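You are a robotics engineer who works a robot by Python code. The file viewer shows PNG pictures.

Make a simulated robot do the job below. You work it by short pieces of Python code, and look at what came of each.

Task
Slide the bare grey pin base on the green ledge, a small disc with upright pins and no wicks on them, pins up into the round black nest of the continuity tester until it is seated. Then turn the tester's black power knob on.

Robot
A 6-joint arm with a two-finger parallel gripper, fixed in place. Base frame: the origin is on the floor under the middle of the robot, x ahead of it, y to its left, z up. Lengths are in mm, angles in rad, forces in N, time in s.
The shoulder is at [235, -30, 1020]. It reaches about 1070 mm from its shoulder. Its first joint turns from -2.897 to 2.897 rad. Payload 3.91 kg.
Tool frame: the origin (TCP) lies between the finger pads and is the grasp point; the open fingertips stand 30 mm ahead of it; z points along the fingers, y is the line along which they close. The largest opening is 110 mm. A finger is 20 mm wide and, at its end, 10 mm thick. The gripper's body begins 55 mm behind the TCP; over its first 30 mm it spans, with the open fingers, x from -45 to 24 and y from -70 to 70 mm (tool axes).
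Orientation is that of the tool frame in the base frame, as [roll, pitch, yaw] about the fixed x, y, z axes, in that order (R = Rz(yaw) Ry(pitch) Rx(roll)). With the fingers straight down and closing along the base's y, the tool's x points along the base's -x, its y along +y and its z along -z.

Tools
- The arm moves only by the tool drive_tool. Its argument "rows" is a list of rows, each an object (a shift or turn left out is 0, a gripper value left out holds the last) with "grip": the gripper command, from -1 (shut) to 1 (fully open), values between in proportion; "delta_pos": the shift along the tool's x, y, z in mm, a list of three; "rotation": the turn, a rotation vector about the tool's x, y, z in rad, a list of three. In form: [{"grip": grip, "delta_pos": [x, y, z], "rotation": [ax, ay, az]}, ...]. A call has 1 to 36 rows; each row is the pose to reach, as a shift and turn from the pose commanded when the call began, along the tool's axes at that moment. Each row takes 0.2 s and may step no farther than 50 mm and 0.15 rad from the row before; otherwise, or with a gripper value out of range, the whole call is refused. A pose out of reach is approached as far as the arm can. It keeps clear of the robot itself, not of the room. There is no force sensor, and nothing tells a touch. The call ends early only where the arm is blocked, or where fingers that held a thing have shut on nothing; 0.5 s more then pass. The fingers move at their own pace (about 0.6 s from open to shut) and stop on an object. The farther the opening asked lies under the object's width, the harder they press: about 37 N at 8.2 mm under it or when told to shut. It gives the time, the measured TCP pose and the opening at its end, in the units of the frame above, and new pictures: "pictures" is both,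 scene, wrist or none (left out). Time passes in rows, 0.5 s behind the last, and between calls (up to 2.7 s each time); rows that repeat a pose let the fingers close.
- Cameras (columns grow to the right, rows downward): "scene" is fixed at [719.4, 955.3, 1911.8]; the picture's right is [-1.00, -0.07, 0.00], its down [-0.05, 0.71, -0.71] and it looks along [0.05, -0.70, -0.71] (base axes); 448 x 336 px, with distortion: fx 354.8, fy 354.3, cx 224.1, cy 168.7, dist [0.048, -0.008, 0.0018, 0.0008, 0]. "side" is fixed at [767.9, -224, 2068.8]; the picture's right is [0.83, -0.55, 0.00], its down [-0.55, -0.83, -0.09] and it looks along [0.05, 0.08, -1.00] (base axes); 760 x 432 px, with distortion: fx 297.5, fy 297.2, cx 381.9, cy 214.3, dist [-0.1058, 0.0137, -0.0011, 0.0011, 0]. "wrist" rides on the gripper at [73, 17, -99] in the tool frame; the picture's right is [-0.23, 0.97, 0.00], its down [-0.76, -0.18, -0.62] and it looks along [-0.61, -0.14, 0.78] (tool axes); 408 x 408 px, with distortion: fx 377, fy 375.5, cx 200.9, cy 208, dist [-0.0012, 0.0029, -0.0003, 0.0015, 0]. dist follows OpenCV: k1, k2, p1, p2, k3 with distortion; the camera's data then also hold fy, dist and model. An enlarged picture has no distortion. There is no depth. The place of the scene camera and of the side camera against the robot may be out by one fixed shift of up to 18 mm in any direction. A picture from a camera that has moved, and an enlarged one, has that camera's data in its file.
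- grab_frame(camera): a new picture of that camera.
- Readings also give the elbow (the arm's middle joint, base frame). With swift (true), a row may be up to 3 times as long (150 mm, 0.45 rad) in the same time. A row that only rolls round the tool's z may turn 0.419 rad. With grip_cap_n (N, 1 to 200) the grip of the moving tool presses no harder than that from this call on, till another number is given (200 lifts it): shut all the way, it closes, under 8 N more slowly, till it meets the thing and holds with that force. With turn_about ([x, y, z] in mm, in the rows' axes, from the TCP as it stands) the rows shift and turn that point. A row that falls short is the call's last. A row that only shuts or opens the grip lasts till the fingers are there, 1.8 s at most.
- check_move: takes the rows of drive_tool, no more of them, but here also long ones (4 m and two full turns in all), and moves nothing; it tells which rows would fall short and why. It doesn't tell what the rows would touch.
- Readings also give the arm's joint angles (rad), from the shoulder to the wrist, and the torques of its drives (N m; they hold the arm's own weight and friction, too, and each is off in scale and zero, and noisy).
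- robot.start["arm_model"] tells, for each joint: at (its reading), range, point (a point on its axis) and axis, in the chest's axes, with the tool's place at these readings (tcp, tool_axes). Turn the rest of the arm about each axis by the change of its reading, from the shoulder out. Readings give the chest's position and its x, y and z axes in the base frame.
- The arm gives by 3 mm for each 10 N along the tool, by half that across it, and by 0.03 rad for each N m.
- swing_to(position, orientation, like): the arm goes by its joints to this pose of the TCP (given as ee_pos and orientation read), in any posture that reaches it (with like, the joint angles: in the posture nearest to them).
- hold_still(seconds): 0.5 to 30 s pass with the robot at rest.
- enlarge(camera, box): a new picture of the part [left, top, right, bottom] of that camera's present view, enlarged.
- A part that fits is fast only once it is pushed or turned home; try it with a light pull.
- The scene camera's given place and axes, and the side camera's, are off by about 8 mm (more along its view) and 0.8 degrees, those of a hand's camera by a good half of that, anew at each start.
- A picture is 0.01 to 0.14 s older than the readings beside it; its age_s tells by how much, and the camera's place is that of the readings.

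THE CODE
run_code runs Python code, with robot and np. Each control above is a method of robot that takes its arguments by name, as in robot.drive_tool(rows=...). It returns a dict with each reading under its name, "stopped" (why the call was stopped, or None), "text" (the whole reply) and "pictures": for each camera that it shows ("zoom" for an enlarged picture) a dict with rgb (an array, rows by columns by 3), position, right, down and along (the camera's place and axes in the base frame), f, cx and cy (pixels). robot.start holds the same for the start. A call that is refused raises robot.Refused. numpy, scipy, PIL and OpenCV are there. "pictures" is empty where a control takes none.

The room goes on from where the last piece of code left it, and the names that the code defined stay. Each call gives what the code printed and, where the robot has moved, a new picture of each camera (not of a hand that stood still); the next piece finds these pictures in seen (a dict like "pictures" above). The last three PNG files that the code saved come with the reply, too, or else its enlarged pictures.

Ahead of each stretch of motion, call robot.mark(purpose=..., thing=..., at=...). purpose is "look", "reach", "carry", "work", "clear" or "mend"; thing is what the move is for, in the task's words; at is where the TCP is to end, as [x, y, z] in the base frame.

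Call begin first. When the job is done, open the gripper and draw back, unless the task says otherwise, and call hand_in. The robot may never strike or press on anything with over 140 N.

Request:
begin()

```text
The code runs in /workdir/runs/start0.
clock: 0.0
ee_pos: [521.8, 190.4, 1175.5]
orientation: [-3.141, 0.002, 3.141]
width: 110.1
joint angles: [-0.654, -0.248, 0.0, 2.068, 0.0, 1.319, 0.654]
joint torques: [0.91, -5.06, 0.59, -7.06, 0.08, -0.12, -0.05]
elbow: [182.9, -70.6, 1449.2]
chest position: [234.8, -0.7, 1020.2]
chest axes: [[1.0, -0.0002, -0.0001], [0.0002, 1.0, 0.0], [0.0001, 0.0, 1.0]]
at 0 s; pictures: scene, wrist, side
```

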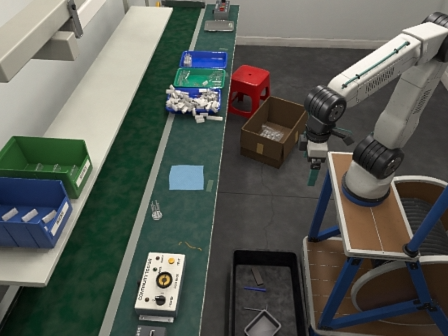

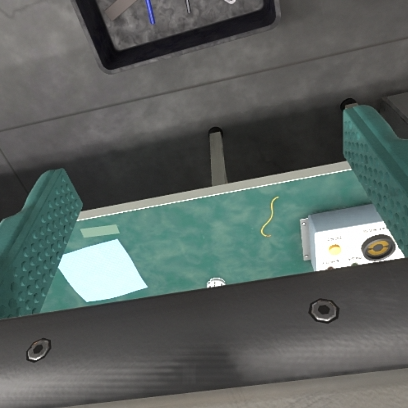

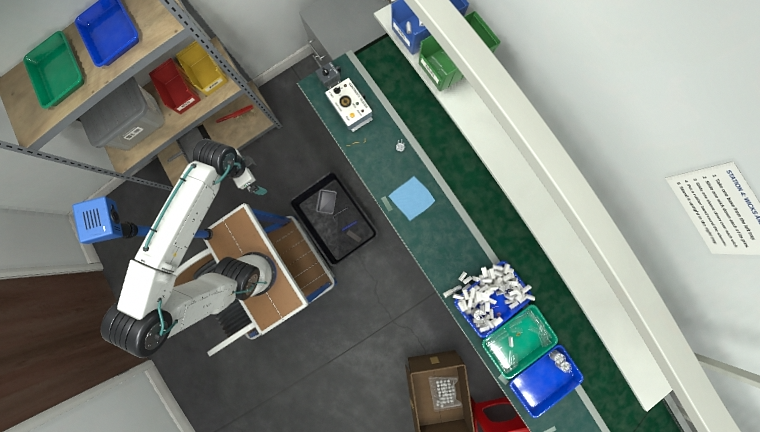

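```python
from PIL import Image
import cv2, json
print(robot.start.keys())
print(robot.start['text'])
print(robot.start['arm_model'])
for k,p in robot.start['pictures'].items():
    print(k,{a:b for a,b in p.items() if a!='rgb'})
def sv(p,name,s=1):
    im=Image.fromarray(np.asarray(p['rgb']).astype(np.uint8))
    if s!=1: im=im.resize((int(im.width*s),int(im.height*s)),Image.LANCZOS)
    im.save(name)
z1=robot.enlarge(camera='scene',box=[120,240,204,324])['pictures']['zoom']; sv(z1,'a.png')
z2=robot.enlarge(camera='scene',box=[130,184,186,240])['pictures']['zoom']; sv(z2,'b.png')
z3=robot.enlarge(camera='side',box=[310,60,390,140])['pictures']['zoom']; sv(z3,'c.png')
print({a:b for a,b in z1.items() if a!='rgb'}, z1['rgb'].shape)
```

```text
dict_keys(['stopped', 'text', 'clock', 'ee_pos', 'orientation', 'width', 'joint angles', 'joint torques', 'elbow', 'chest position', 'chest axes', 'pictures', 'arm_model'])
clock: 0.0
ee_pos: [521.8, 190.4, 1175.5]
orientation: [-3.141, 0.002, 3.141]
width: 110.1
joint angles: [-0.654, -0.248, 0.0, 2.068, 0.0, 1.319, 0.654]
joint torques: [0.91, -5.06, 0.59, -7.06, 0.08, -0.12, -0.05]
elbow: [182.9, -70.6, 1449.2]
chest position: [234.8, -0.7, 1020.2]
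chest axes: [[1.0, -0.0002, -0.0001], [0.0002, 1.0, 0.0], [0.0001, 0.0, 1.0]]
{'at': [-0.65415, -0.24749, 0.0, 2.06787, -0.00052, 1.31964, 0.65363], 'range': [[-2.86234, 2.86234], [-1.46608, 2.05949], [0.0, 0.0], [0.03491, 2.56563], [-2.86234, 2.86234], [-2.00713, 2.00713], [-3.00197, 3.00197]], 'point': [[-0.1, -30.0, -149.9], [-0.1, -30.0, 0.1], [-25.2, -49.2, 125.2], [-51.9, -69.7, 427.1], [62.1, 17.7, 433.3], [286.9, 190.1, 361.1], [287.0, 190.1, 291.1]], 'axis': [[0.0001, 0.0, -1.0], [-0.6085, 0.7936, 0.0], [0.0, 0.0, 0.0], [-0.6085, 0.7936, 0.0], [0.769, 0.5896, -0.2469], [-0.6086, 0.7935, -0.0005], [0.0016, 0.0006, -1.0]], 'slides': [False, False, False, False, False, False, False], 'tcp': [287.3, 190.2, 156.1], 'tool_axes': [[-1.0, -0.0006, -0.0016], [-0.0006, 1.0, 0.0006], [0.0016, 0.0006, -1.0]]}
scene {'position': array([ 719.4,  955.3, 1911.8]), 'right': array([-0.9977, -0.0682,  0.    ]), 'down': array([-0.0483,  0.7063, -0.7062]), 'along': array([ 0.0481, -0.7046, -0.708 ]), 'f': 354.8, 'cx': 224.1, 'cy': 168.7, 'fy': 354.3, 'dist': array([ 0.048 , -0.008 ,  0.0018,  0.0008,  0.    ]), 'model': 'radial', 'age_s': 0.043}
wrist {'position': array([ 448.4,  206.5, 1275.4]), 'right': array([2.266e-01, 9.740e-01, 8.000e-04]), 'down': array([ 0.7618, -0.1777,  0.623 ]), 'along': array([ 0.607 , -0.1405, -0.7822]), 'f': 377.0, 'cx': 200.9, 'cy': 208.0, 'fy': 375.5, 'dist': array([-0.0012,  0.0029, -0.0003,  0.0015,  0.    ]), 'model': 'radial', 'age_s': 0.024}
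side {'position': array([ 767.9, -224. , 2068.8]), 'right': array([ 0.8329, -0.5534,  0.    ]), 'down': array([-0.5509, -0.8292, -0.0945]), 'along': array([ 0.0523,  0.0787, -0.9955]), 'f': 297.5, 'cx': 381.9, 'cy': 214.3, 'fy': 297.2, 'dist': array([-0.1058,  0.0137, -0.0011,  0.0011,  0.    ]), 'model': 'radial', 'age_s': 0.017}
{'position': array([ 719.4,  955.3, 1911.8]), 'right': array([-0.9977, -0.0682,  0.    ]), 'down': array([-0.0483,  0.7063, -0.7062]), 'along': array([ 0.0481, -0.7046, -0.708 ]), 'f': 1424.7, 'cx': 471.7, 'cy': -284.8, 'age_s': 0.043} (333, 448, 3)
at 0 s; pictures: a.png, b.png, c.png
```

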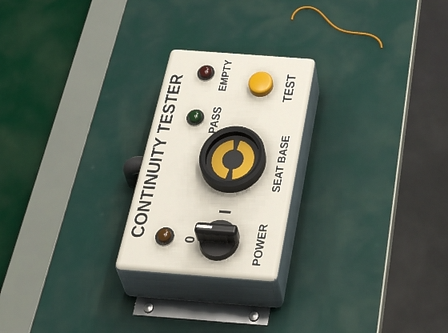

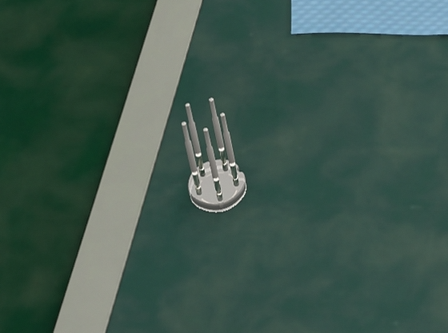

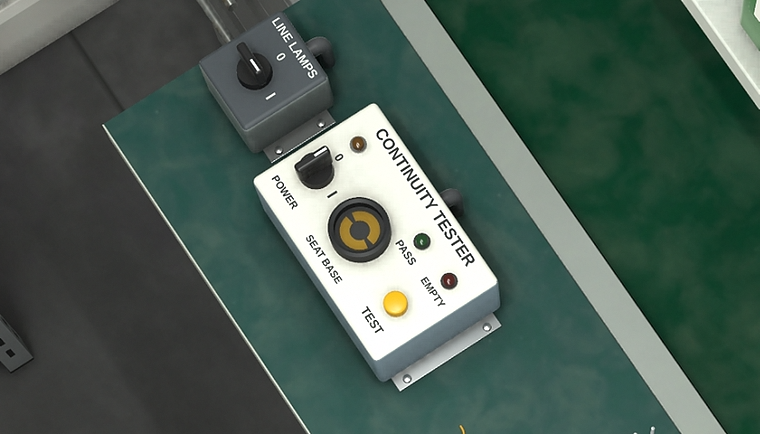

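```python
Z={}
def zoom(cam,cx,cy,half,name,s=1):
    W={'scene':(448,336),'side':(760,432),'wrist':(408,408)}[cam]
    hx=half*W[0]/W[1]
    p=robot.enlarge(camera=cam,box=[int(round(cx-hx)),int(round(cy-half)),int(round(cx+hx)),int(round(cy+half))])['pictures']['zoom']
    Z[name]=p; sv(p,name+'.png',s); print(name,p['rgb'].shape,p['f'],p['cx'],p['cy']); return p
zoom('scene',162,290,24,'sc_t',2)
zoom('side',345,98,22,'sd_t',1.5)
zoom('side',400,146,14,'sd_b',1.5)
```

```text
sc_t (333, 448, 3) 2489.6 656.6 -678.2
sd_t (434, 760, 3) 2726.7 729.6 1307.5
sd_b (434, 760, 3) 3705.2 152.5 1074.8
at 0 s; pictures: sc_t.png, sd_t.png, sd_b.png
```

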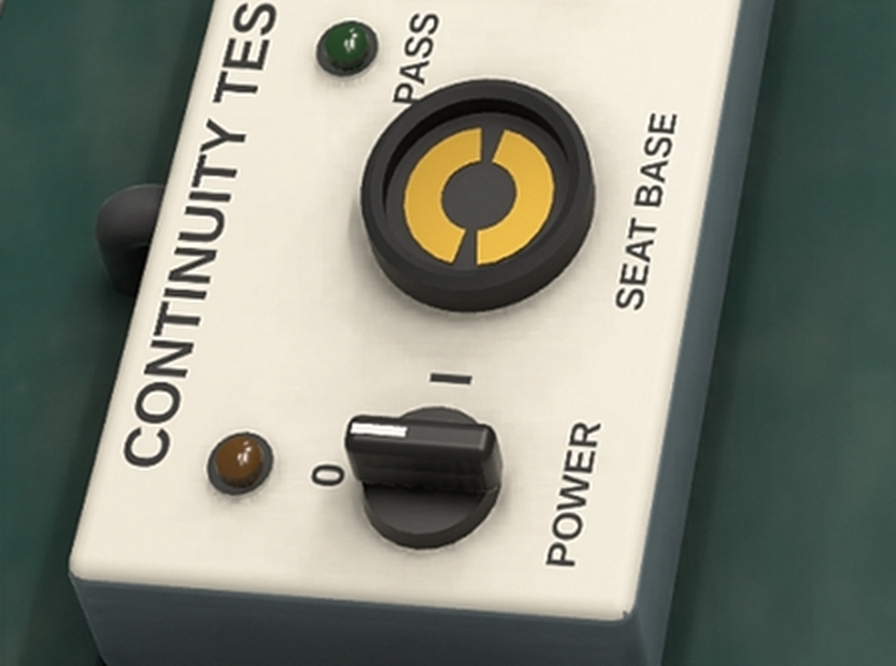

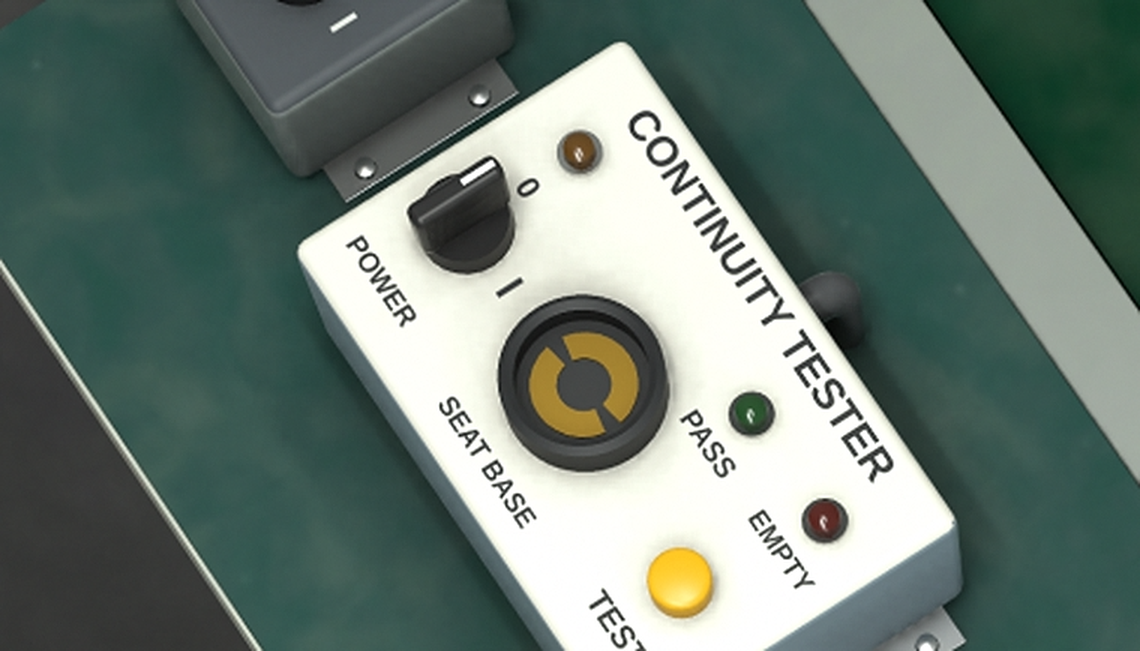

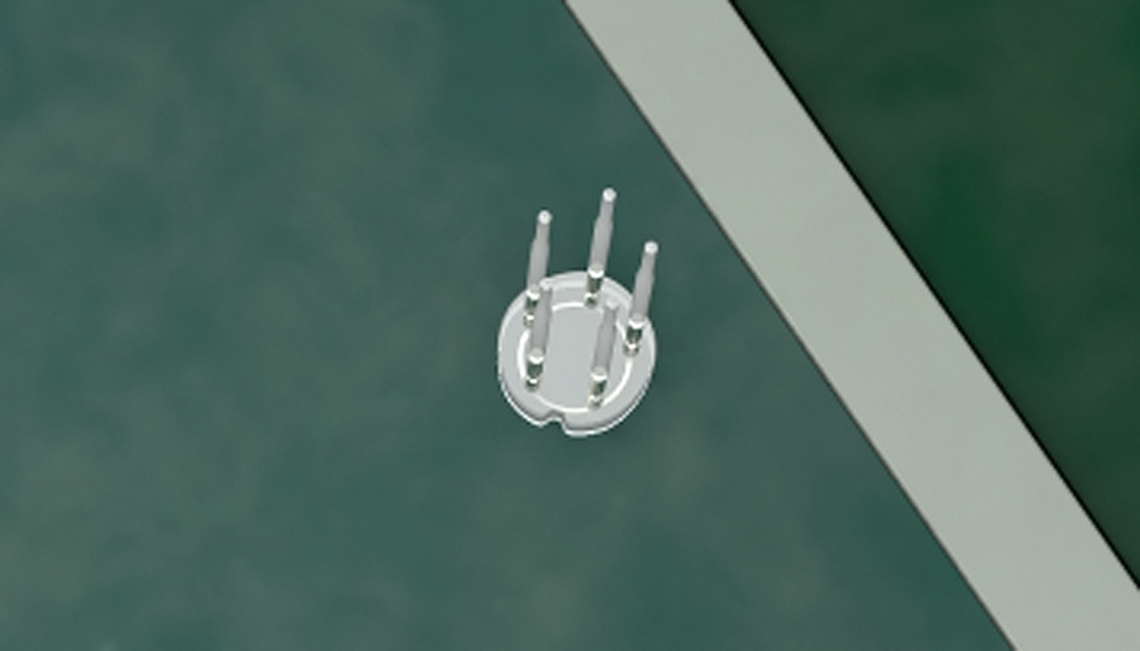

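```python
zoom('scene',156,211,15,'sc_b',2)
zoom('wrist',360,240,45,'w_t',2)
zoom('wrist',217,280,25,'w_b',2)
```

```text
sc_b (333, 448, 3) 3932.4 976.5 -301.5
w_t (408, 408, 3) 1703.9 -513.8 58.6
w_b (408, 408, 3) 3062.0 73.4 -383.4
at 0 s; pictures: sc_b.png, w_t.png, w_b.png
```

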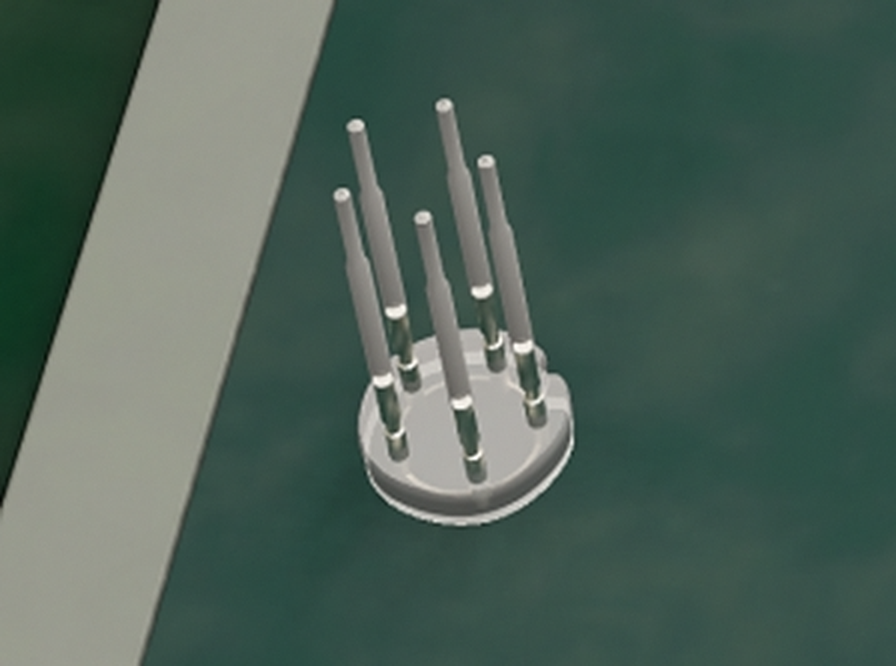

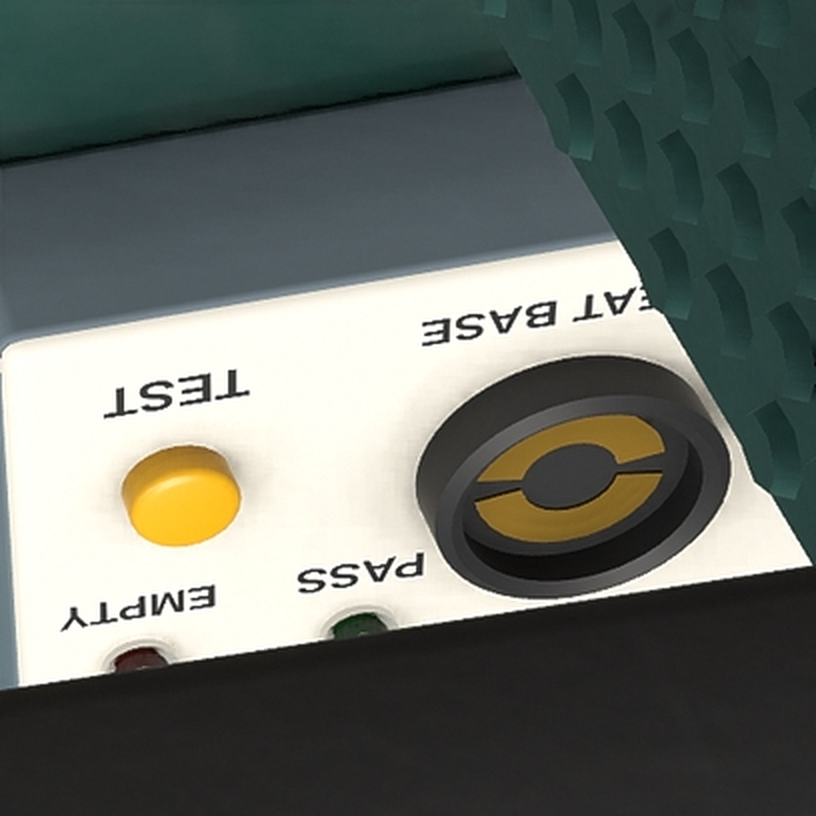

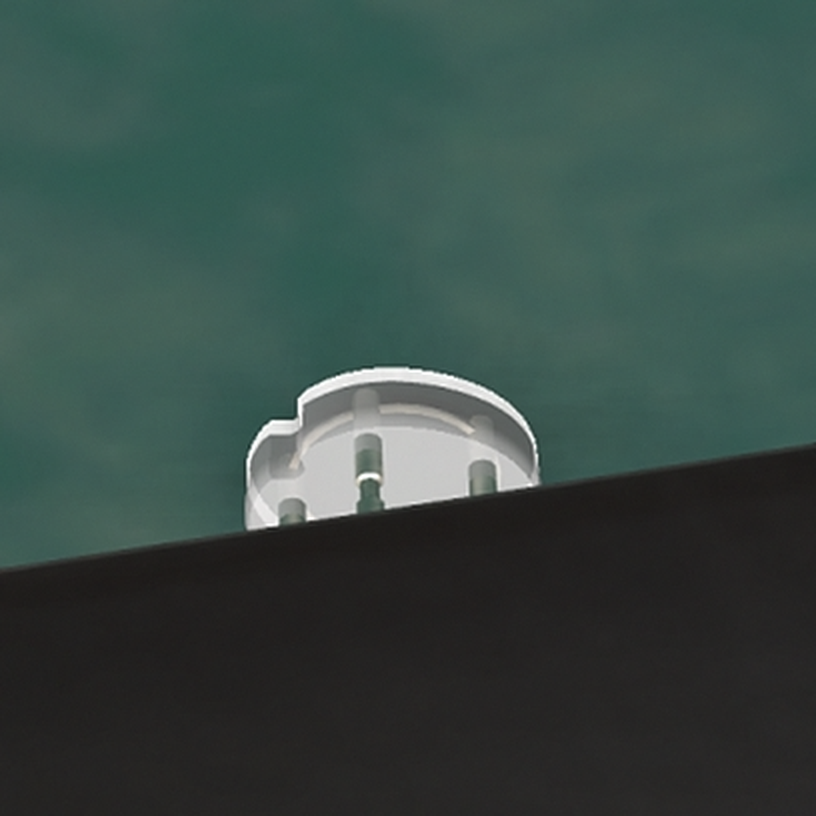

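```python
def ray(p,u,v,s=1):
    u=(u+0.5)/s-0.5; v=(v+0.5)/s-0.5
    if 'dist' in p and p.get('dist') is not None:
        K=np.array([[p['f'],0,p['cx']],[0,p.get('fy',p['f']),p['cy']],[0,0,1]])
        x,y=cv2.undistortPoints(np.array([[[u,v]]],float),K,np.array(p['dist']))[0,0]
    else:
        x=(u-p['cx'])/p['f']; y=(v-p['cy'])/p['f']
    d=np.array(p['along'])+x*np.array(p['right'])+y*np.array(p['down'])
    return np.array(p['position'],float), d/np.linalg.norm(d)
def tri(*rs):
    A=np.zeros((3,3));b=np.zeros(3)
    for o,d in rs:
        M=np.eye(3)-np.outer(d,d);A+=M;b+=M@o
    X=np.linalg.solve(A,b)
    return X,[float(np.linalg.norm(np.cross(X-o,d))) for o,d in rs]
def onz(r,z):
    o,d=r; return o+d*(z-o[2])/d[2]
def proj(p,X,s=1):
    q=np.array(X)-p['position']; z=q@p['along']
    return (np.array([p['cx']+p['f']*(q@p['right'])/z, p['cy']+p.get('fy',p['f'])*(q@p['down'])/z]).T+0.5)*s-0.5
np.set_printoptions(precision=2,suppress=True)
R_=lambda n,u,v: ray(Z[n],u,v,1.5 if n.startswith('sd') else 2)
print('nest floor',tri(R_('sc_t',478,196),R_('sd_t',583,384)), tri(R_('sc_t',478,196),R_('sd_t',583,384),R_('w_t',569,476)))
print('nest floor wrist/side',tri(R_('sd_t',583,384),R_('w_t',569,476)),'wrist/scene',tri(R_('sc_t',478,196),R_('w_t',569,476)))
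print('nest rim',tri(R_('sc_t',476,182),R_('sd_t',583,375)))
print('I mark',tri(R_('sc_t',451,379),R_('sd_t',509,287)))
print('0 mark',tri(R_('sc_t',328,475),R_('sd_t',528,187)))
print('knob mark in',tri(R_('sc_t',405,432),R_('sd_t',463,181)))
print('knob mark out',tri(R_('sc_t',352,429),R_('sd_t',495,161)))
print('knob top ctr',tri(R_('sc_t',420,433),R_('sd_t',453,186)))
print('green lamp',tri(R_('sc_t',347,45),R_('sd_t',752,412)))
print('test btn',tri(R_('sd_t',680,578),R_('w_t',184,507)))
print('base top',tri(R_('sc_b',465,418),R_('sd_b',577,348)))
sc=[(342,195),(356,126),(444,105),(486,161),(423,217)]
sd=[(651,247),(612,305),(546,286),(544,216),(609,194)]
for a,b in zip(sc,sd): print('tip',tri(R_('sc_b',*a),R_('sd_b',*b)))
sc2=[(399,454),(411,385),(496,365),(536,421),(476,476)]
sd2=[(632,349),(595,403),(533,385),(530,320),(591,302)]
for a,b in zip(sc2,sd2): print('foot',tri(R_('sc_b',*a),R_('sd_b',*b)))
```

```text
nest floor (array([969.01, 390.83, 805.22]), [10.334674686898957, 10.33467468689967]) (array([967.78, 394.48, 807.34]), [9.960003400083517, 11.792632685233075, 6.121252253714344])
nest floor wrist/side (array([982.34, 403.19, 791.33]), [3.7338038395403874, 3.7338038395402897]) wrist/scene (array([956.21, 396.87, 816.55]), [0.26978677580600346, 0.26978677580622845])
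nest rim (array([969.25, 390.35, 811.27]), [10.716612819558812, 10.716612819558806])
I mark (array([967.83, 434.24, 799.77]), [10.276097441752913, 10.276097441752627])
0 mark (array([991.55, 459.18, 799.86]), [10.07198643032922, 10.071986430329217])
knob mark in (array([970.6 , 459.04, 824.56]), [10.315167424452085, 10.315167424452191])
knob mark out (array([982.78, 459.04, 824.38]), [10.273106836183857, 10.273106836183334])
knob top ctr (array([967.03, 459.22, 824.93]), [10.273843960950579, 10.273843960950396])
green lamp (array([1009.01,  352.98,  804.56]), [10.608559530689439, 10.608559530689186])
test btn (array([972.88, 329.4 , 792.42]), [3.044714314855551, 3.0447143148556504])
base top (array([1064.78,   87.87,  757.92]), [12.06985013033606, 12.069850130336263])
tip (array([1079.16,   84.17,  816.86]), [11.434533718722163, 11.434533718722092])
tip (array([1069.47,   76.48,  825.54]), [3.9923730055205127, 3.9923730055206805])
tip (array([1052.48,   84.02,  842.49]), [6.757152572527127, 6.757152572527419])
tip (array([1051.35,   96.32,  844.66]), [15.821640626467056, 15.821640626466802])
tip (array([1067.6 ,   96.27,  828.75]), [18.66457165294958, 18.66457165294934])
foot (array([1080.03,   84.24,  740.99]), [11.889306874146412, 11.889306874146785])
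foot (array([1070.4 ,   76.58,  750.65]), [4.354412557715261, 4.354412557715475])
foot (array([1053.44,   84.12,  768.47]), [7.182907289564603, 7.182907289564252])
foot (array([1052.23,   96.51,  770.47]), [16.01974984140253, 16.01974984140258])
foot (array([1068.36,   96.12,  753.02]), [18.677867871457746, 18.67786787145784])
at 0 s; pictures: none, as the robot has not moved
```

```python
zoom('scene',322,155,40,'sc_g',2)
zoom('side',245,180,28,'sd_g',1.5)
sv(robot.start['pictures']['wrist'],'w0.png',2)
```

```text
sc_g (333, 448, 3) 1475.1 -180.3 223.3
sd_g (434, 760, 3) 2117.8 1392.2 472.6
at 0 s; pictures: sc_g.png, sd_g.png, w0.png
```

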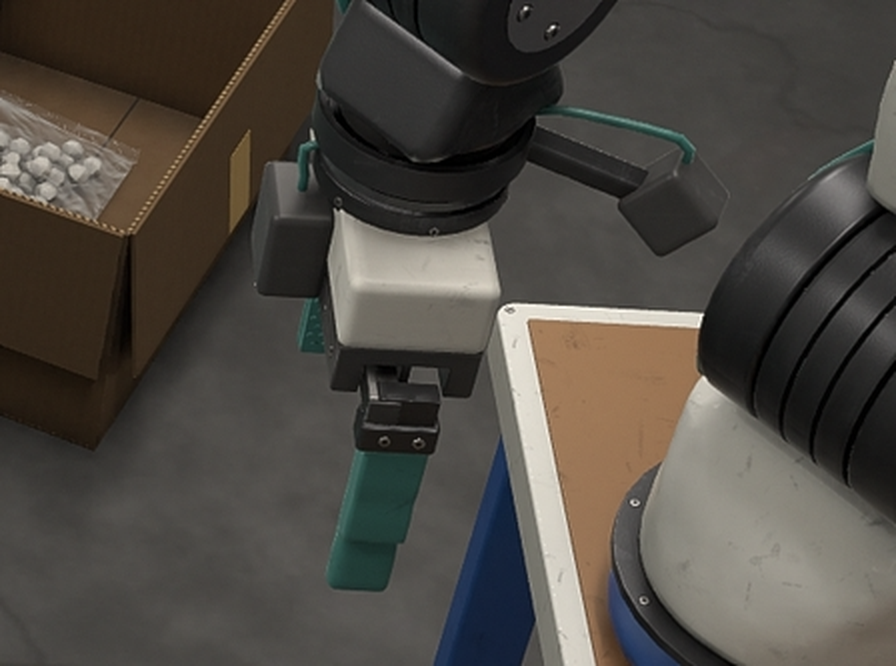

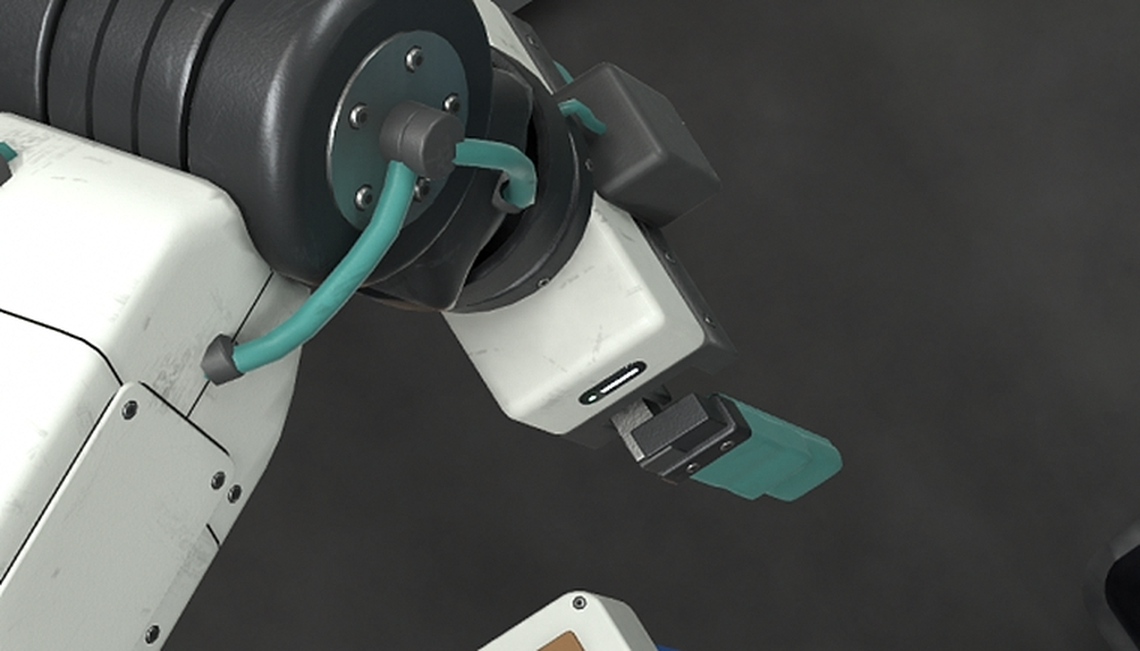

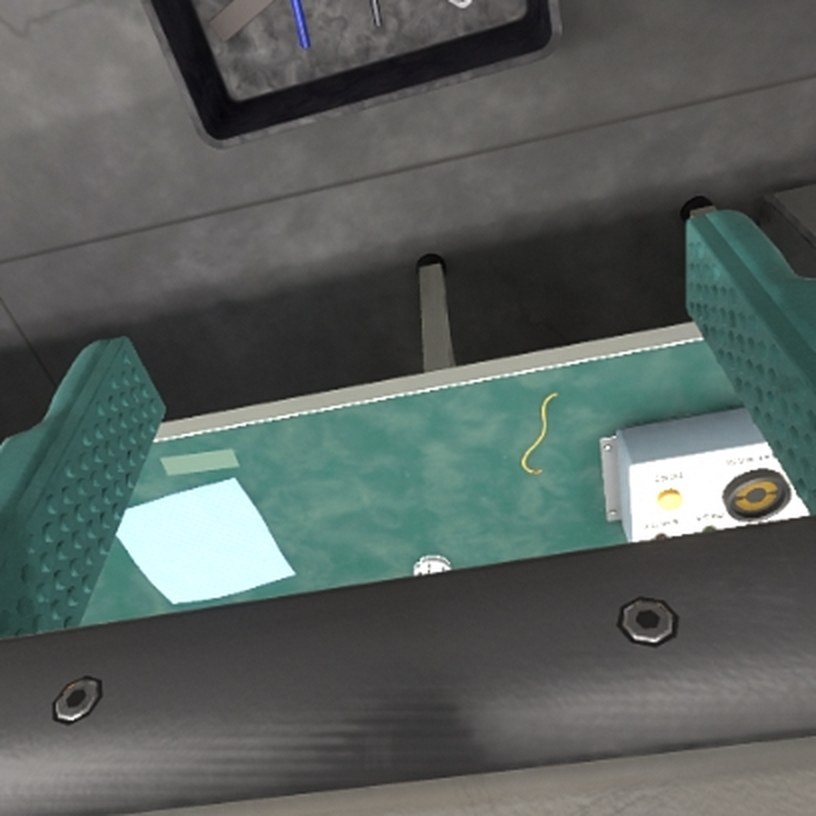

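```python
zoom('scene',190,180,22,'sc_c',2)
zoom('side',408,199,26,'sd_c',1.5)
zoom('wrist',102,262,50,'w_c',2)
```

```text
sc_c (333, 448, 3) 2676.9 481.0 81.1
sd_c (434, 760, 3) 2441.4 164.0 343.7
w_c (408, 408, 3) 1529.8 605.9 -16.4
at 0 s; pictures: sc_c.png, sd_c.png, w_c.png
```

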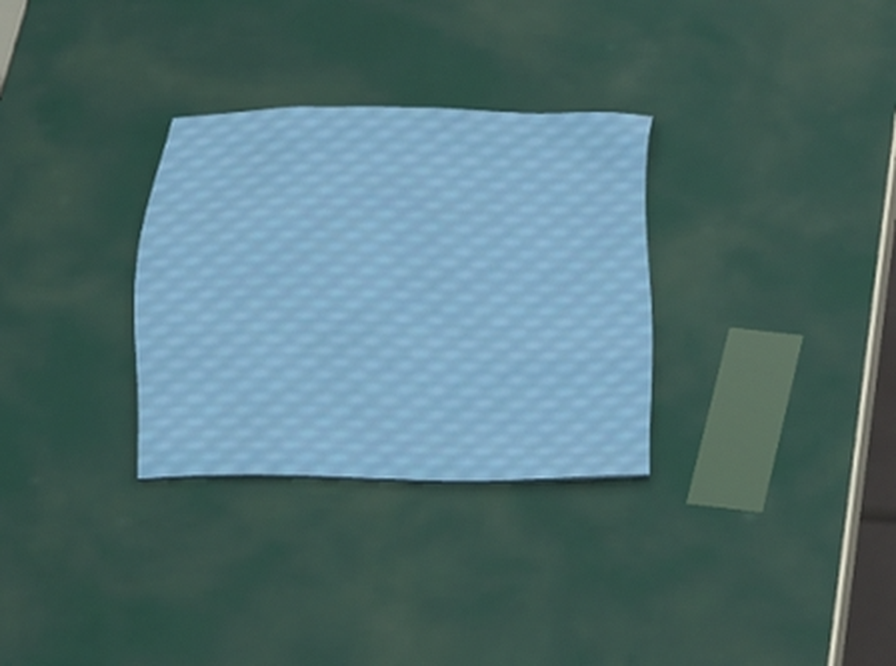

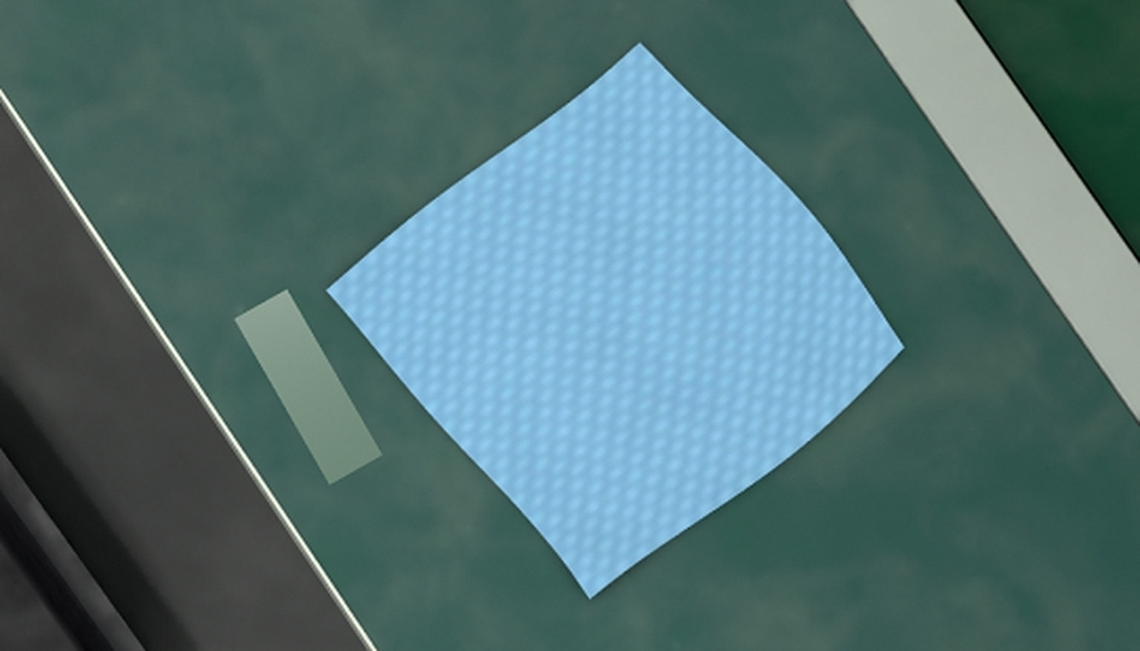

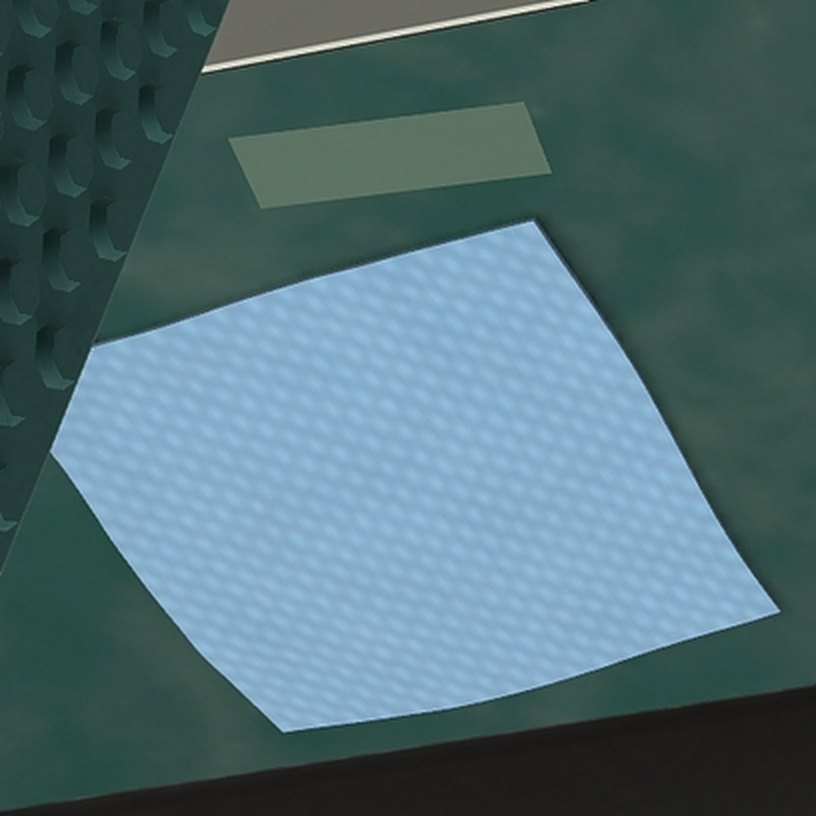

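```python
zoom('scene',178,256,22,'sc_w',2)
zoom('side',358,130,22,'sd_w',1.5)
zoom('wrist',300,230,45,'w_w',2)
```

```text
sc_w (333, 448, 3) 2701.7 573.7 -495.6
sd_w (434, 760, 3) 2830.9 612.1 1030.4
w_w (408, 408, 3) 1702.4 -242.9 104.2
at 0 s; pictures: sc_w.png, sd_w.png, w_w.png
```

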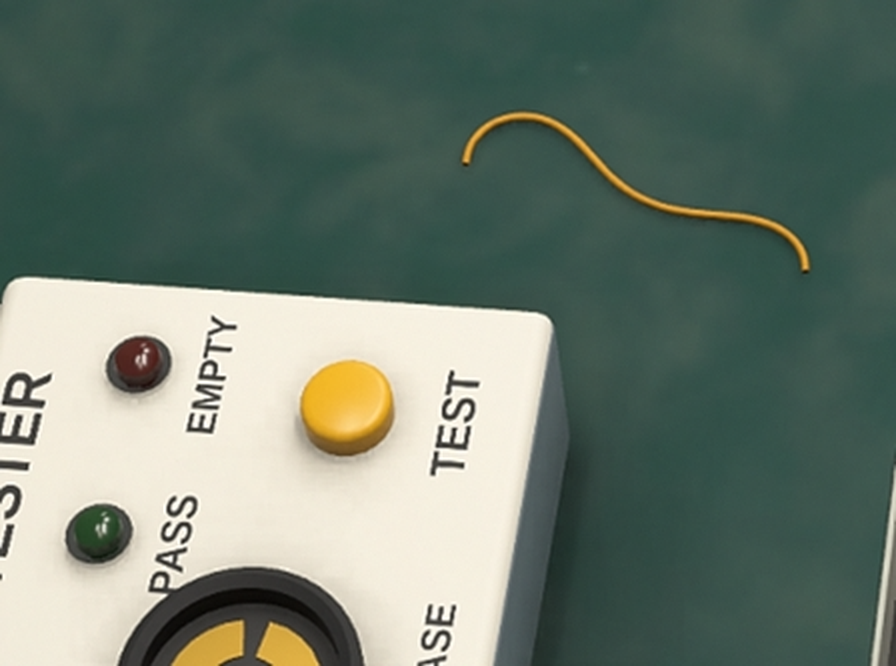

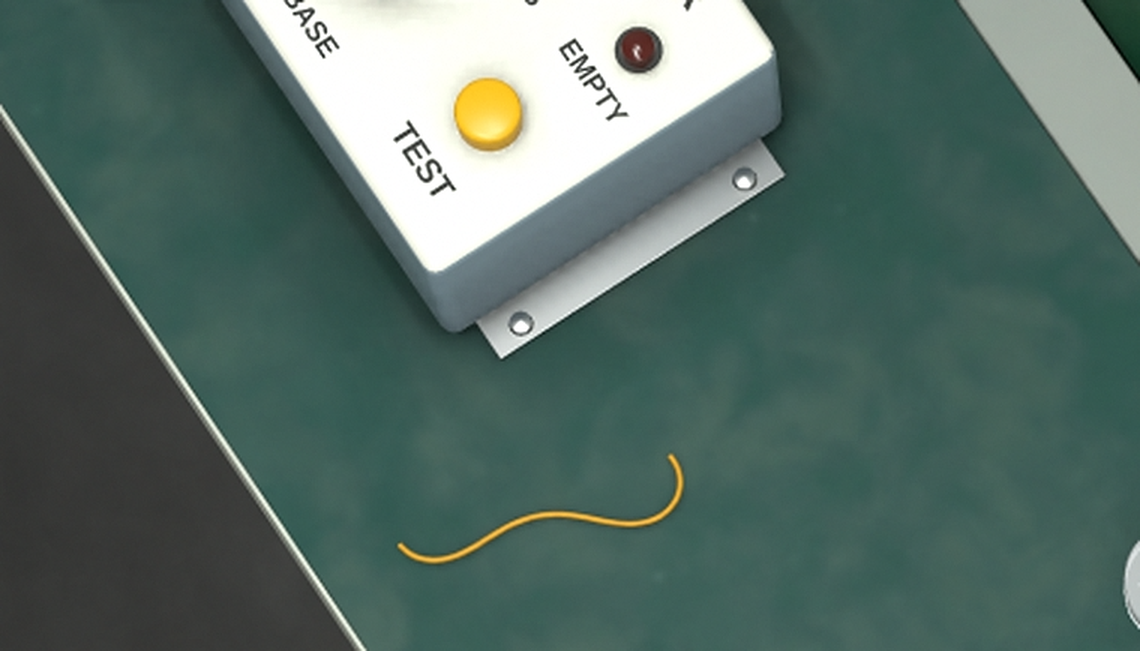

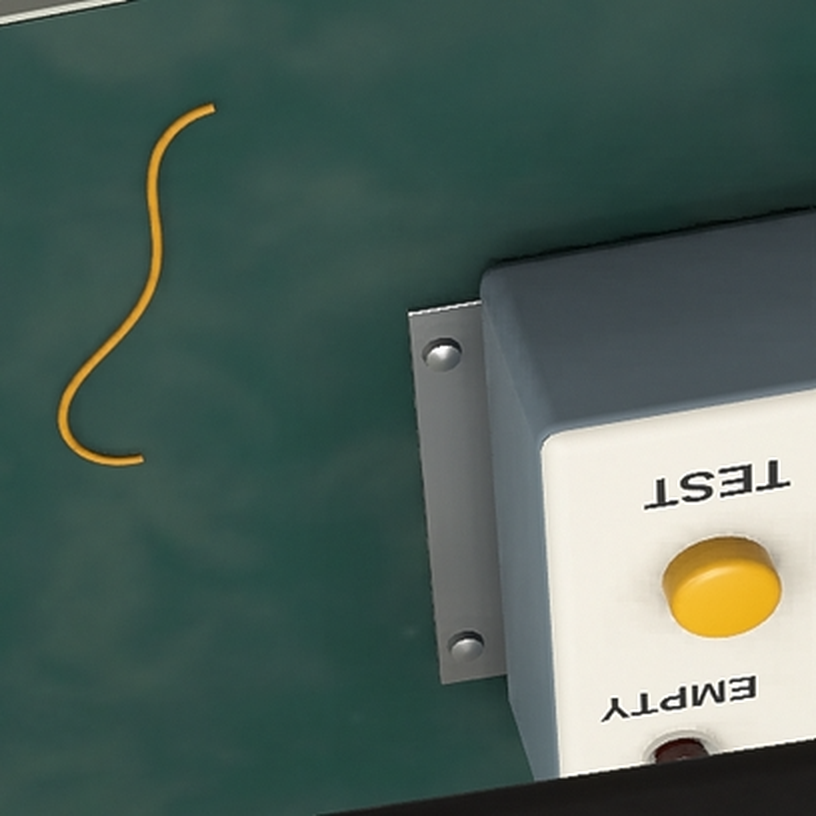

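```python
zoom('wrist',55,200,45,'w_fl',2)
zoom('wrist',363,135,45,'w_fr',2)
zoom('wrist',190,50,95,'w_bin',2)
```

```text
w_fl (408, 408, 3) 1699.3 862.8 240.0
w_fr (408, 408, 3) 1703.9 -527.0 534.6
Traceback (most recent call last):
  File "code8", line 4, in <module>
    zoom('wrist',190,50,95,'w_bin',2)
    ~~~~^^^^^^^^^^^^^^^^^^^^^^^^^^^^^
  File "code2", line 6, in zoom
    p=robot.enlarge(camera=cam,box=[int(round(cx-hx)),int(round(cy-half)),int(round(cx+hx)),int(round(cy+half))])['pictures']['zoom']
      ~~~~~~~~~~~~~^^^^^^^^^^^^^^^^^^^^^^^^^^^^^^^^^^^^^^^^^^^^^^^^^^^^^^^^^^^^^^^^^^^^^^^^^^^^^^^^^^^^^^^^^^^^^^
Refused: -45 is not a number from 0 to 408
at 0 s; pictures: w_fl.png, w_fr.png
```

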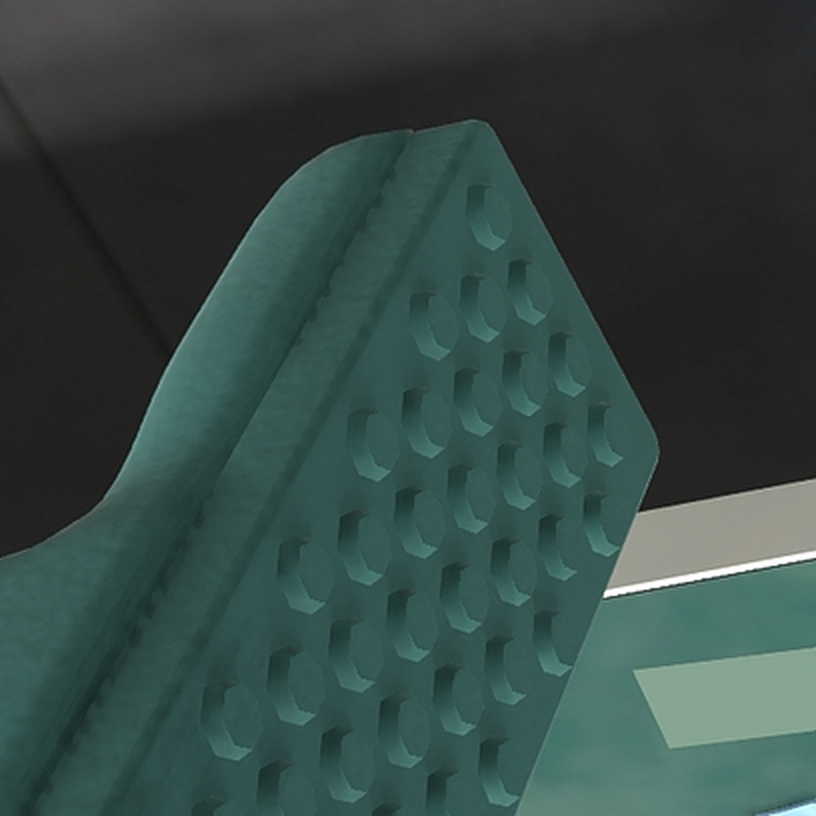

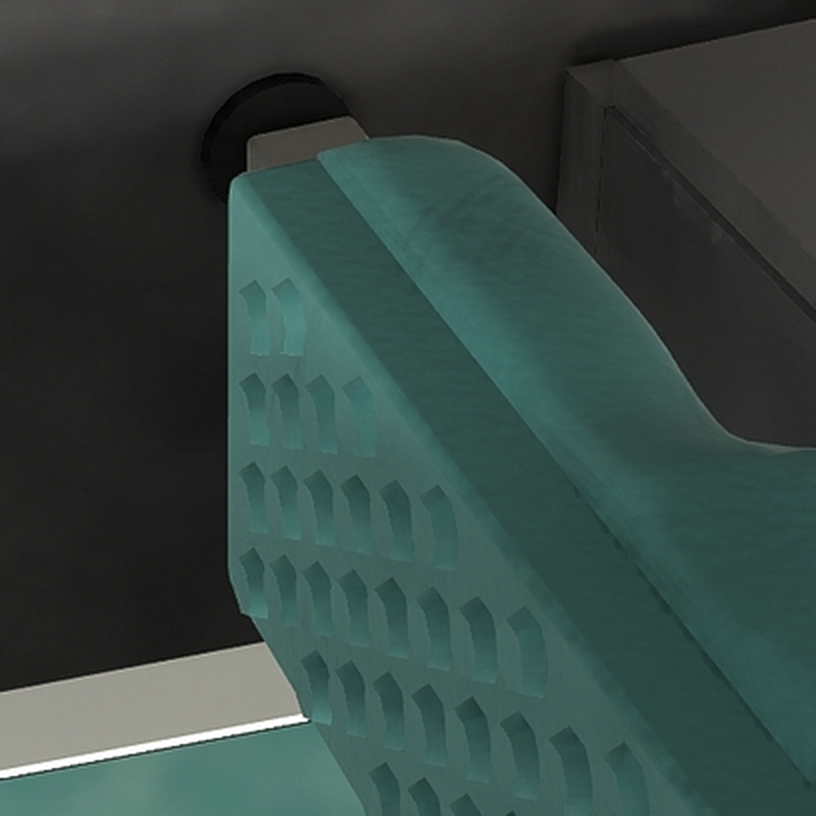

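```python
from scipy.spatial.transform import Rotation as Rot
from scipy.optimize import least_squares
def pose(r): return np.array(r['ee_pos'],float), Rot.from_euler('xyz',r['orientation']).as_matrix()
P0,R0=pose(robot.start)
SC={n:(1.5 if n.startswith('sd') else 2) for n in Z}
def camof(n): return 'scene' if n.startswith('sc') else 'side' if n.startswith('sd') else 'wrist'
CORR={c:np.zeros(6) for c in ['scene','side','wrist']}
def cam(n,corr=None):
    p=Z[n]; c=(corr or CORR)[camof(n)]
    A=np.stack([p['right'],p['down'],p['along']],1)
    U,_,Vt=np.linalg.svd(A); A=U@Vt
    A2=A@Rot.from_rotvec(c[3:]).as_matrix()
    return dict(position=p['position']+A@c[:3],right=A2[:,0],down=A2[:,1],along=A2[:,2],f=p['f'],cx=p['cx'],cy=p['cy'])
def scl(n): return 1.5 if n.startswith('sd') else 2
def RR(n,u,v): return ray(cam(n),u,v,scl(n))
def PP(n,X): return proj(cam(n),X,scl(n))
OBS={
'nest':[('sc_t',478,196),('sd_t',583,384),('w_t',569,476)],
'cl1':[('sc_c',650,474),('sd_c',327,290),('w_c',534,220)],
'cl2':[('sc_c',138,478),('sd_c',640,42),('w_c',780,611)],
'cl3':[('sc_c',173,118),('sd_c',904,347),('w_c',284,732)],
'cl4':[('sc_c',653,116),('sd_c',590,599)],
'tp1':[('sc_c',763,512),('sd_c',234,319),('w_c',524,101)],
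'tp2':[('sc_c',686,503),('sd_c',287,289),('w_c',552,173)],
'tp3':[('sc_c',729,327),('sd_c',382,455),('w_c',262,209)],
'tp4':[('sc_c',803,335),('sd_c',330,484),('w_c',228,138)],
'wi1':[('sc_w',466,164),('sd_w',670,455),('w_w',143,459)],
'wi2':[('sc_w',805,271),('sd_w',399,544),('w_w',214,107)],
'fl1':[('sd_w',501,358),('w_w',409,316)],
'fl2':[('sd_w',785,175),('w_w',442,684)],
'I':[('sc_t',451,379),('sd_t',509,287)],
'O':[('sc_t',328,475),('sd_t',528,187)],
'kin':[('sc_t',405,432),('sd_t',463,181)],
'kout':[('sc_t',352,429),('sd_t',495,161)],
'tipA':[('sc_b',356,126),('sd_b',651,247)],
'tipB':[('sc_b',444,105),('sd_b',612,305)],
'tipC':[('sc_b',486,161),('sd_b',546,286)],
'tipD':[('sc_b',423,217),('sd_b',544,216)],
'tipE':[('sc_b',342,195),('sd_b',609,194)],
}
# known points (base frame), (name,u,v,X,sigma_px)
KN=[('w_fl',484,115,P0+R0@[10,-55,30],6),('w_fl',662,452,P0+R0@[-10,-55,30],6),
    ('w_fr',229,174,P0+R0@[10,55,30],6),('w_fr',229,582,P0+R0@[-10,55,30],6),
    ('sc_g',356,589,P0+R0@[0,64,30],4),('sd_g',818,486,P0+R0@[0,-64,30],4)]
for k in KN: print(k[0],k[1:3],PP(k[0],k[3]))
def BA(extra=None,verbose=True):
    names=list(OBS)
    X0=np.array([tri(*[RR(*o[:3]) for o in OBS[n]])[0] for n in names])
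    x0=np.concatenate([CORR['scene'],CORR['side'],CORR['wrist'],X0.ravel()])
    def unpack(x): return dict(scene=x[:6],side=x[6:12],wrist=x[12:18]), dict(zip(names,x[18:].reshape(-1,3)))
    def res(x):
        co,L=unpack(x); C={}
        def gc(n):
            if n not in C: C[n]=cam(n,co)
            return C[n]
        r=[]
        for n in names:
            for o in OBS[n]:
                c=gc(o[0]); sig=o[3] if len(o)>3 else 1.2
                if o[0].startswith('w'):
                    sig=np.hypot(sig,0.25*c['f']*2/np.linalg.norm(L[n]-c['position']))
                r+=list((proj(c,L[n],scl(o[0]))-o[1:3])/sig)
        for k in KN: r+=list((proj(gc(k[0]),k[3],scl(k[0]))-k[1:3])/k[4])
        for c,sp,sr in [('scene',11,0.010),('side',11,0.010),('wrist',3,0.006)]:
            r+=list(co[c][:3]/sp)+list(co[c][3:]/sr)
        zt=np.mean([L[k][2] for k in ['tp1','tp2','tp3','tp4']])
        r+=[(L[k][2]-zt)/0.2 for k in ['tp1','tp2','tp3','tp4']]
        r+=[(L[k][2]-zt-1)/0.7 for k in ['wi1','wi2']]+[(L[k][2]-zt-1.5)/1 for k in ['cl1','cl2','cl3','cl4','fl1','fl2']]
        if extra: r+=extra(L)
        return np.array(r)
    s=least_squares(res,x0,x_scale='jac')
    co,L=unpack(s.x); CORR.update(co)
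    cov=np.linalg.inv(s.jac.T@s.jac); sd=np.sqrt(np.diag(cov))
    if verbose:
        print('cost',2*s.cost,len(s.fun)-len(x0))
        for c in co: print(c,co[c][:3],np.degrees(co[c][3:]))
        for i,n in enumerate(names): print(n,L[n],sd[18+3*i:21+3*i],[np.round(PP(o[0],L[n])-o[1:3],1).tolist() for o in OBS[n]])
        for k in KN: print(k[0],PP(k[0],k[3])-k[1:3])
    return L
L=BA()
```

```text
w_fl (484, 115) [480.73  28.35]
w_fl (662, 452) [668.4 381.9]
w_fr (229, 174) [265.77  70.38]
w_fr (229, 582) [261.87 507.01]
sc_g (356, 589) [343.21 607.02]
sd_g (818, 486) [731.69 478.78]
cost 23.866364189321036 66
scene [1.64 7.63 2.72] [-0.   -0.32 -0.28]
side [-17.81  -7.66  -4.11] [-0.43 -0.31  0.17]
wrist [ 0.33 -2.7  -1.97] [0.25 0.11 0.1 ]
nest [958.79 402.16 808.89] [3.47 1.85 3.25] [[0.8, 0.4], [1.1, 0.5], [0.9, 0.8]]
cl1 [885.27 -55.53 751.14] [3.1  2.34 3.6 ] [[-0.5, 0.3], [-0.5, 0.3], [-0.4, 0.1]]
cl2 [1031.79  -43.21  750.87] [4.08 2.47 3.74] [[-0.1, 0.2], [-0.2, 0.4], [0.1, 0.4]]
cl3 [1048.15 -189.6   751.11] [4.29 3.35 3.84] [[-0.1, 0.1], [-0.0, 0.1], [-0.0, -0.1]]
cl4 [ 901.54 -202.05  750.69] [3.31 3.27 3.74] [[-0.5, -0.2], [-0.5, 0.3]]
tp1 [851.5  -45.26 749.39] [2.88 2.24 3.6 ] [[-0.2, -0.2], [-0.2, -0.2], [-0.1, -0.3]]
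tp2 [873.76 -46.92 749.4 ] [3.02 2.28 3.6 ] [[0.1, -0.0], [0.1, -0.1], [0.0, 0.0]]
tp3 [ 868.77 -116.66  749.4 ] [3.03 2.68 3.61] [[0.3, -0.1], [0.4, -0.5], [-0.1, -0.4]]
tp4 [ 846.74 -115.09  749.38] [2.89 2.65 3.6 ] [[-0.1, -0.1], [-0.3, 0.5], [0.5, 0.4]]
wi1 [943.67 227.92 750.45] [3.42 1.48 3.6 ] [[-0.4, -0.3], [-0.3, -0.1], [-0.2, -0.6]]
wi2 [855.78 251.79 750.25] [2.85 1.33 3.54] [[0.3, -0.0], [0.2, -0.1], [0.2, 0.2]]
fl1 [916.3  284.48 751.28] [3.3  1.52 3.65] [[0.1, -0.4], [-0.4, -0.5]]
fl2 [1025.45  284.33  751.1 ] [4.01 1.73 3.74] [[-0.1, -0.4], [-0.5, -0.3]]
I [957.34 445.35 804.31] [3.5  2.04 3.38] [[0.2, 0.0], [0.2, -0.2]]
O [980.81 470.18 804.35] [3.67 2.18 3.43] [[0.2, 0.0], [0.2, -0.1]]
kin [959.96 470.06 829.21] [3.49 2.14 3.2 ] [[-0.7, -0.1], [-0.8, 0.6]]
kout [972.06 470.11 828.89] [3.57 2.16 3.21] [[-0.7, -0.1], [-0.8, 0.7]]
tipA [1066.39   93.51  831.38] [4.1  1.83 3.03] [[-0.4, -0.1], [-0.4, 0.3]]
tipB [1051.8    87.33  831.  ] [4.   1.82 3.01] [[0.9, 0.2], [0.9, -0.7]]
tipC [1041.73   99.42  831.07] [3.93 1.77 3.  ] [[0.9, 0.2], [0.9, -0.7]]
tipD [1050.1   113.14  831.68] [3.98 1.75 3.  ] [[-0.1, -0.0], [-0.2, 0.1]]
tipE [1065.37  109.18  831.48] [4.08 1.79 3.02] [[-0.3, -0.1], [-0.3, 0.3]]
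w_fl [-2.   -3.46]
w_fl [5.04 3.72]
w_fr [-1.06 -7.31]
w_fr [-1.27  7.82]
sc_g [1.19 0.06]
sd_g [-1.55  0.17]
at 0 s; pictures: none, as the robot has not moved
```

```python
from PIL import ImageDraw
def circ(c,r,z,n=72):
    t=np.linspace(0,2*np.pi,n+1); return np.stack([c[0]+r*np.cos(t),c[1]+r*np.sin(t),np.full(n+1,z)],1)
def overlay(n,curves,name=None,crop=None,k=1):
    s=scl(n)*k; p=Z[n]; im=Image.fromarray(p['rgb'].astype(np.uint8)); im=im.resize((int(im.width*s),int(im.height*s)),Image.LANCZOS)
    im=Image.fromarray((255*(np.asarray(im)/255.)**0.65).astype(np.uint8))
    d=ImageDraw.Draw(im); cols=['red','cyan','lime','magenta','yellow','blue']
    for i,cv in enumerate(curves):
        for q in proj(cam(n),cv,s): d.ellipse([q[0]-1,q[1]-1,q[0]+1,q[1]+1],fill=cols[i%6])
    if crop: im=im.crop([int(c*k) for c in crop])
    if name: im.save(name)
    return im
def side_by(ims,name):
    W=sum(i.width for i in ims);H=max(i.height for i in ims);o=Image.new('RGB',(W,H));x=0
    for i in ims:o.paste(i,(x,0));x+=i.width
    o.save(name)
B=np.mean([L['tip'+k] for k in 'ABCDE'],0); N=L['nest']
print(B,[ (np.degrees(np.arctan2(*(L['tip'+k]-B)[[1,0]])).round(1),np.linalg.norm((L['tip'+k]-B)[:2]).round(2)) for k in 'ABCDE'])
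cs=[circ(N,27,804.3),circ(N,21.5,817),circ(N,21.5,809),circ(N,26,817)]
side_by([overlay('sc_t',cs,crop=(340,60,620,330),k=2),overlay('sd_t',cs,crop=(480,280,690,490),k=2.6),overlay('w_t',cs,crop=(400,320,750,630),k=1.7)],'a.png')
cs=[circ(B,19.5,749.4),circ(B,19.5,756)]
side_by([overlay('sc_b',cs,crop=(330,290,610,560),k=2),overlay('sd_b',cs,crop=(470,250,680,460),k=2.6),overlay('w_b',cs,crop=(220,300,570,610),k=1.7)],'b.png')
```

```text
[1055.08  100.51  831.32] [(np.float64(-31.8), np.float64(13.3)), (np.float64(-104.0), np.float64(13.59)), (np.float64(-175.3), np.float64(13.39)), (np.float64(111.5), np.float64(13.57)), (np.float64(40.1), np.float64(13.46))]
at 0 s; pictures: a.png, b.png
```

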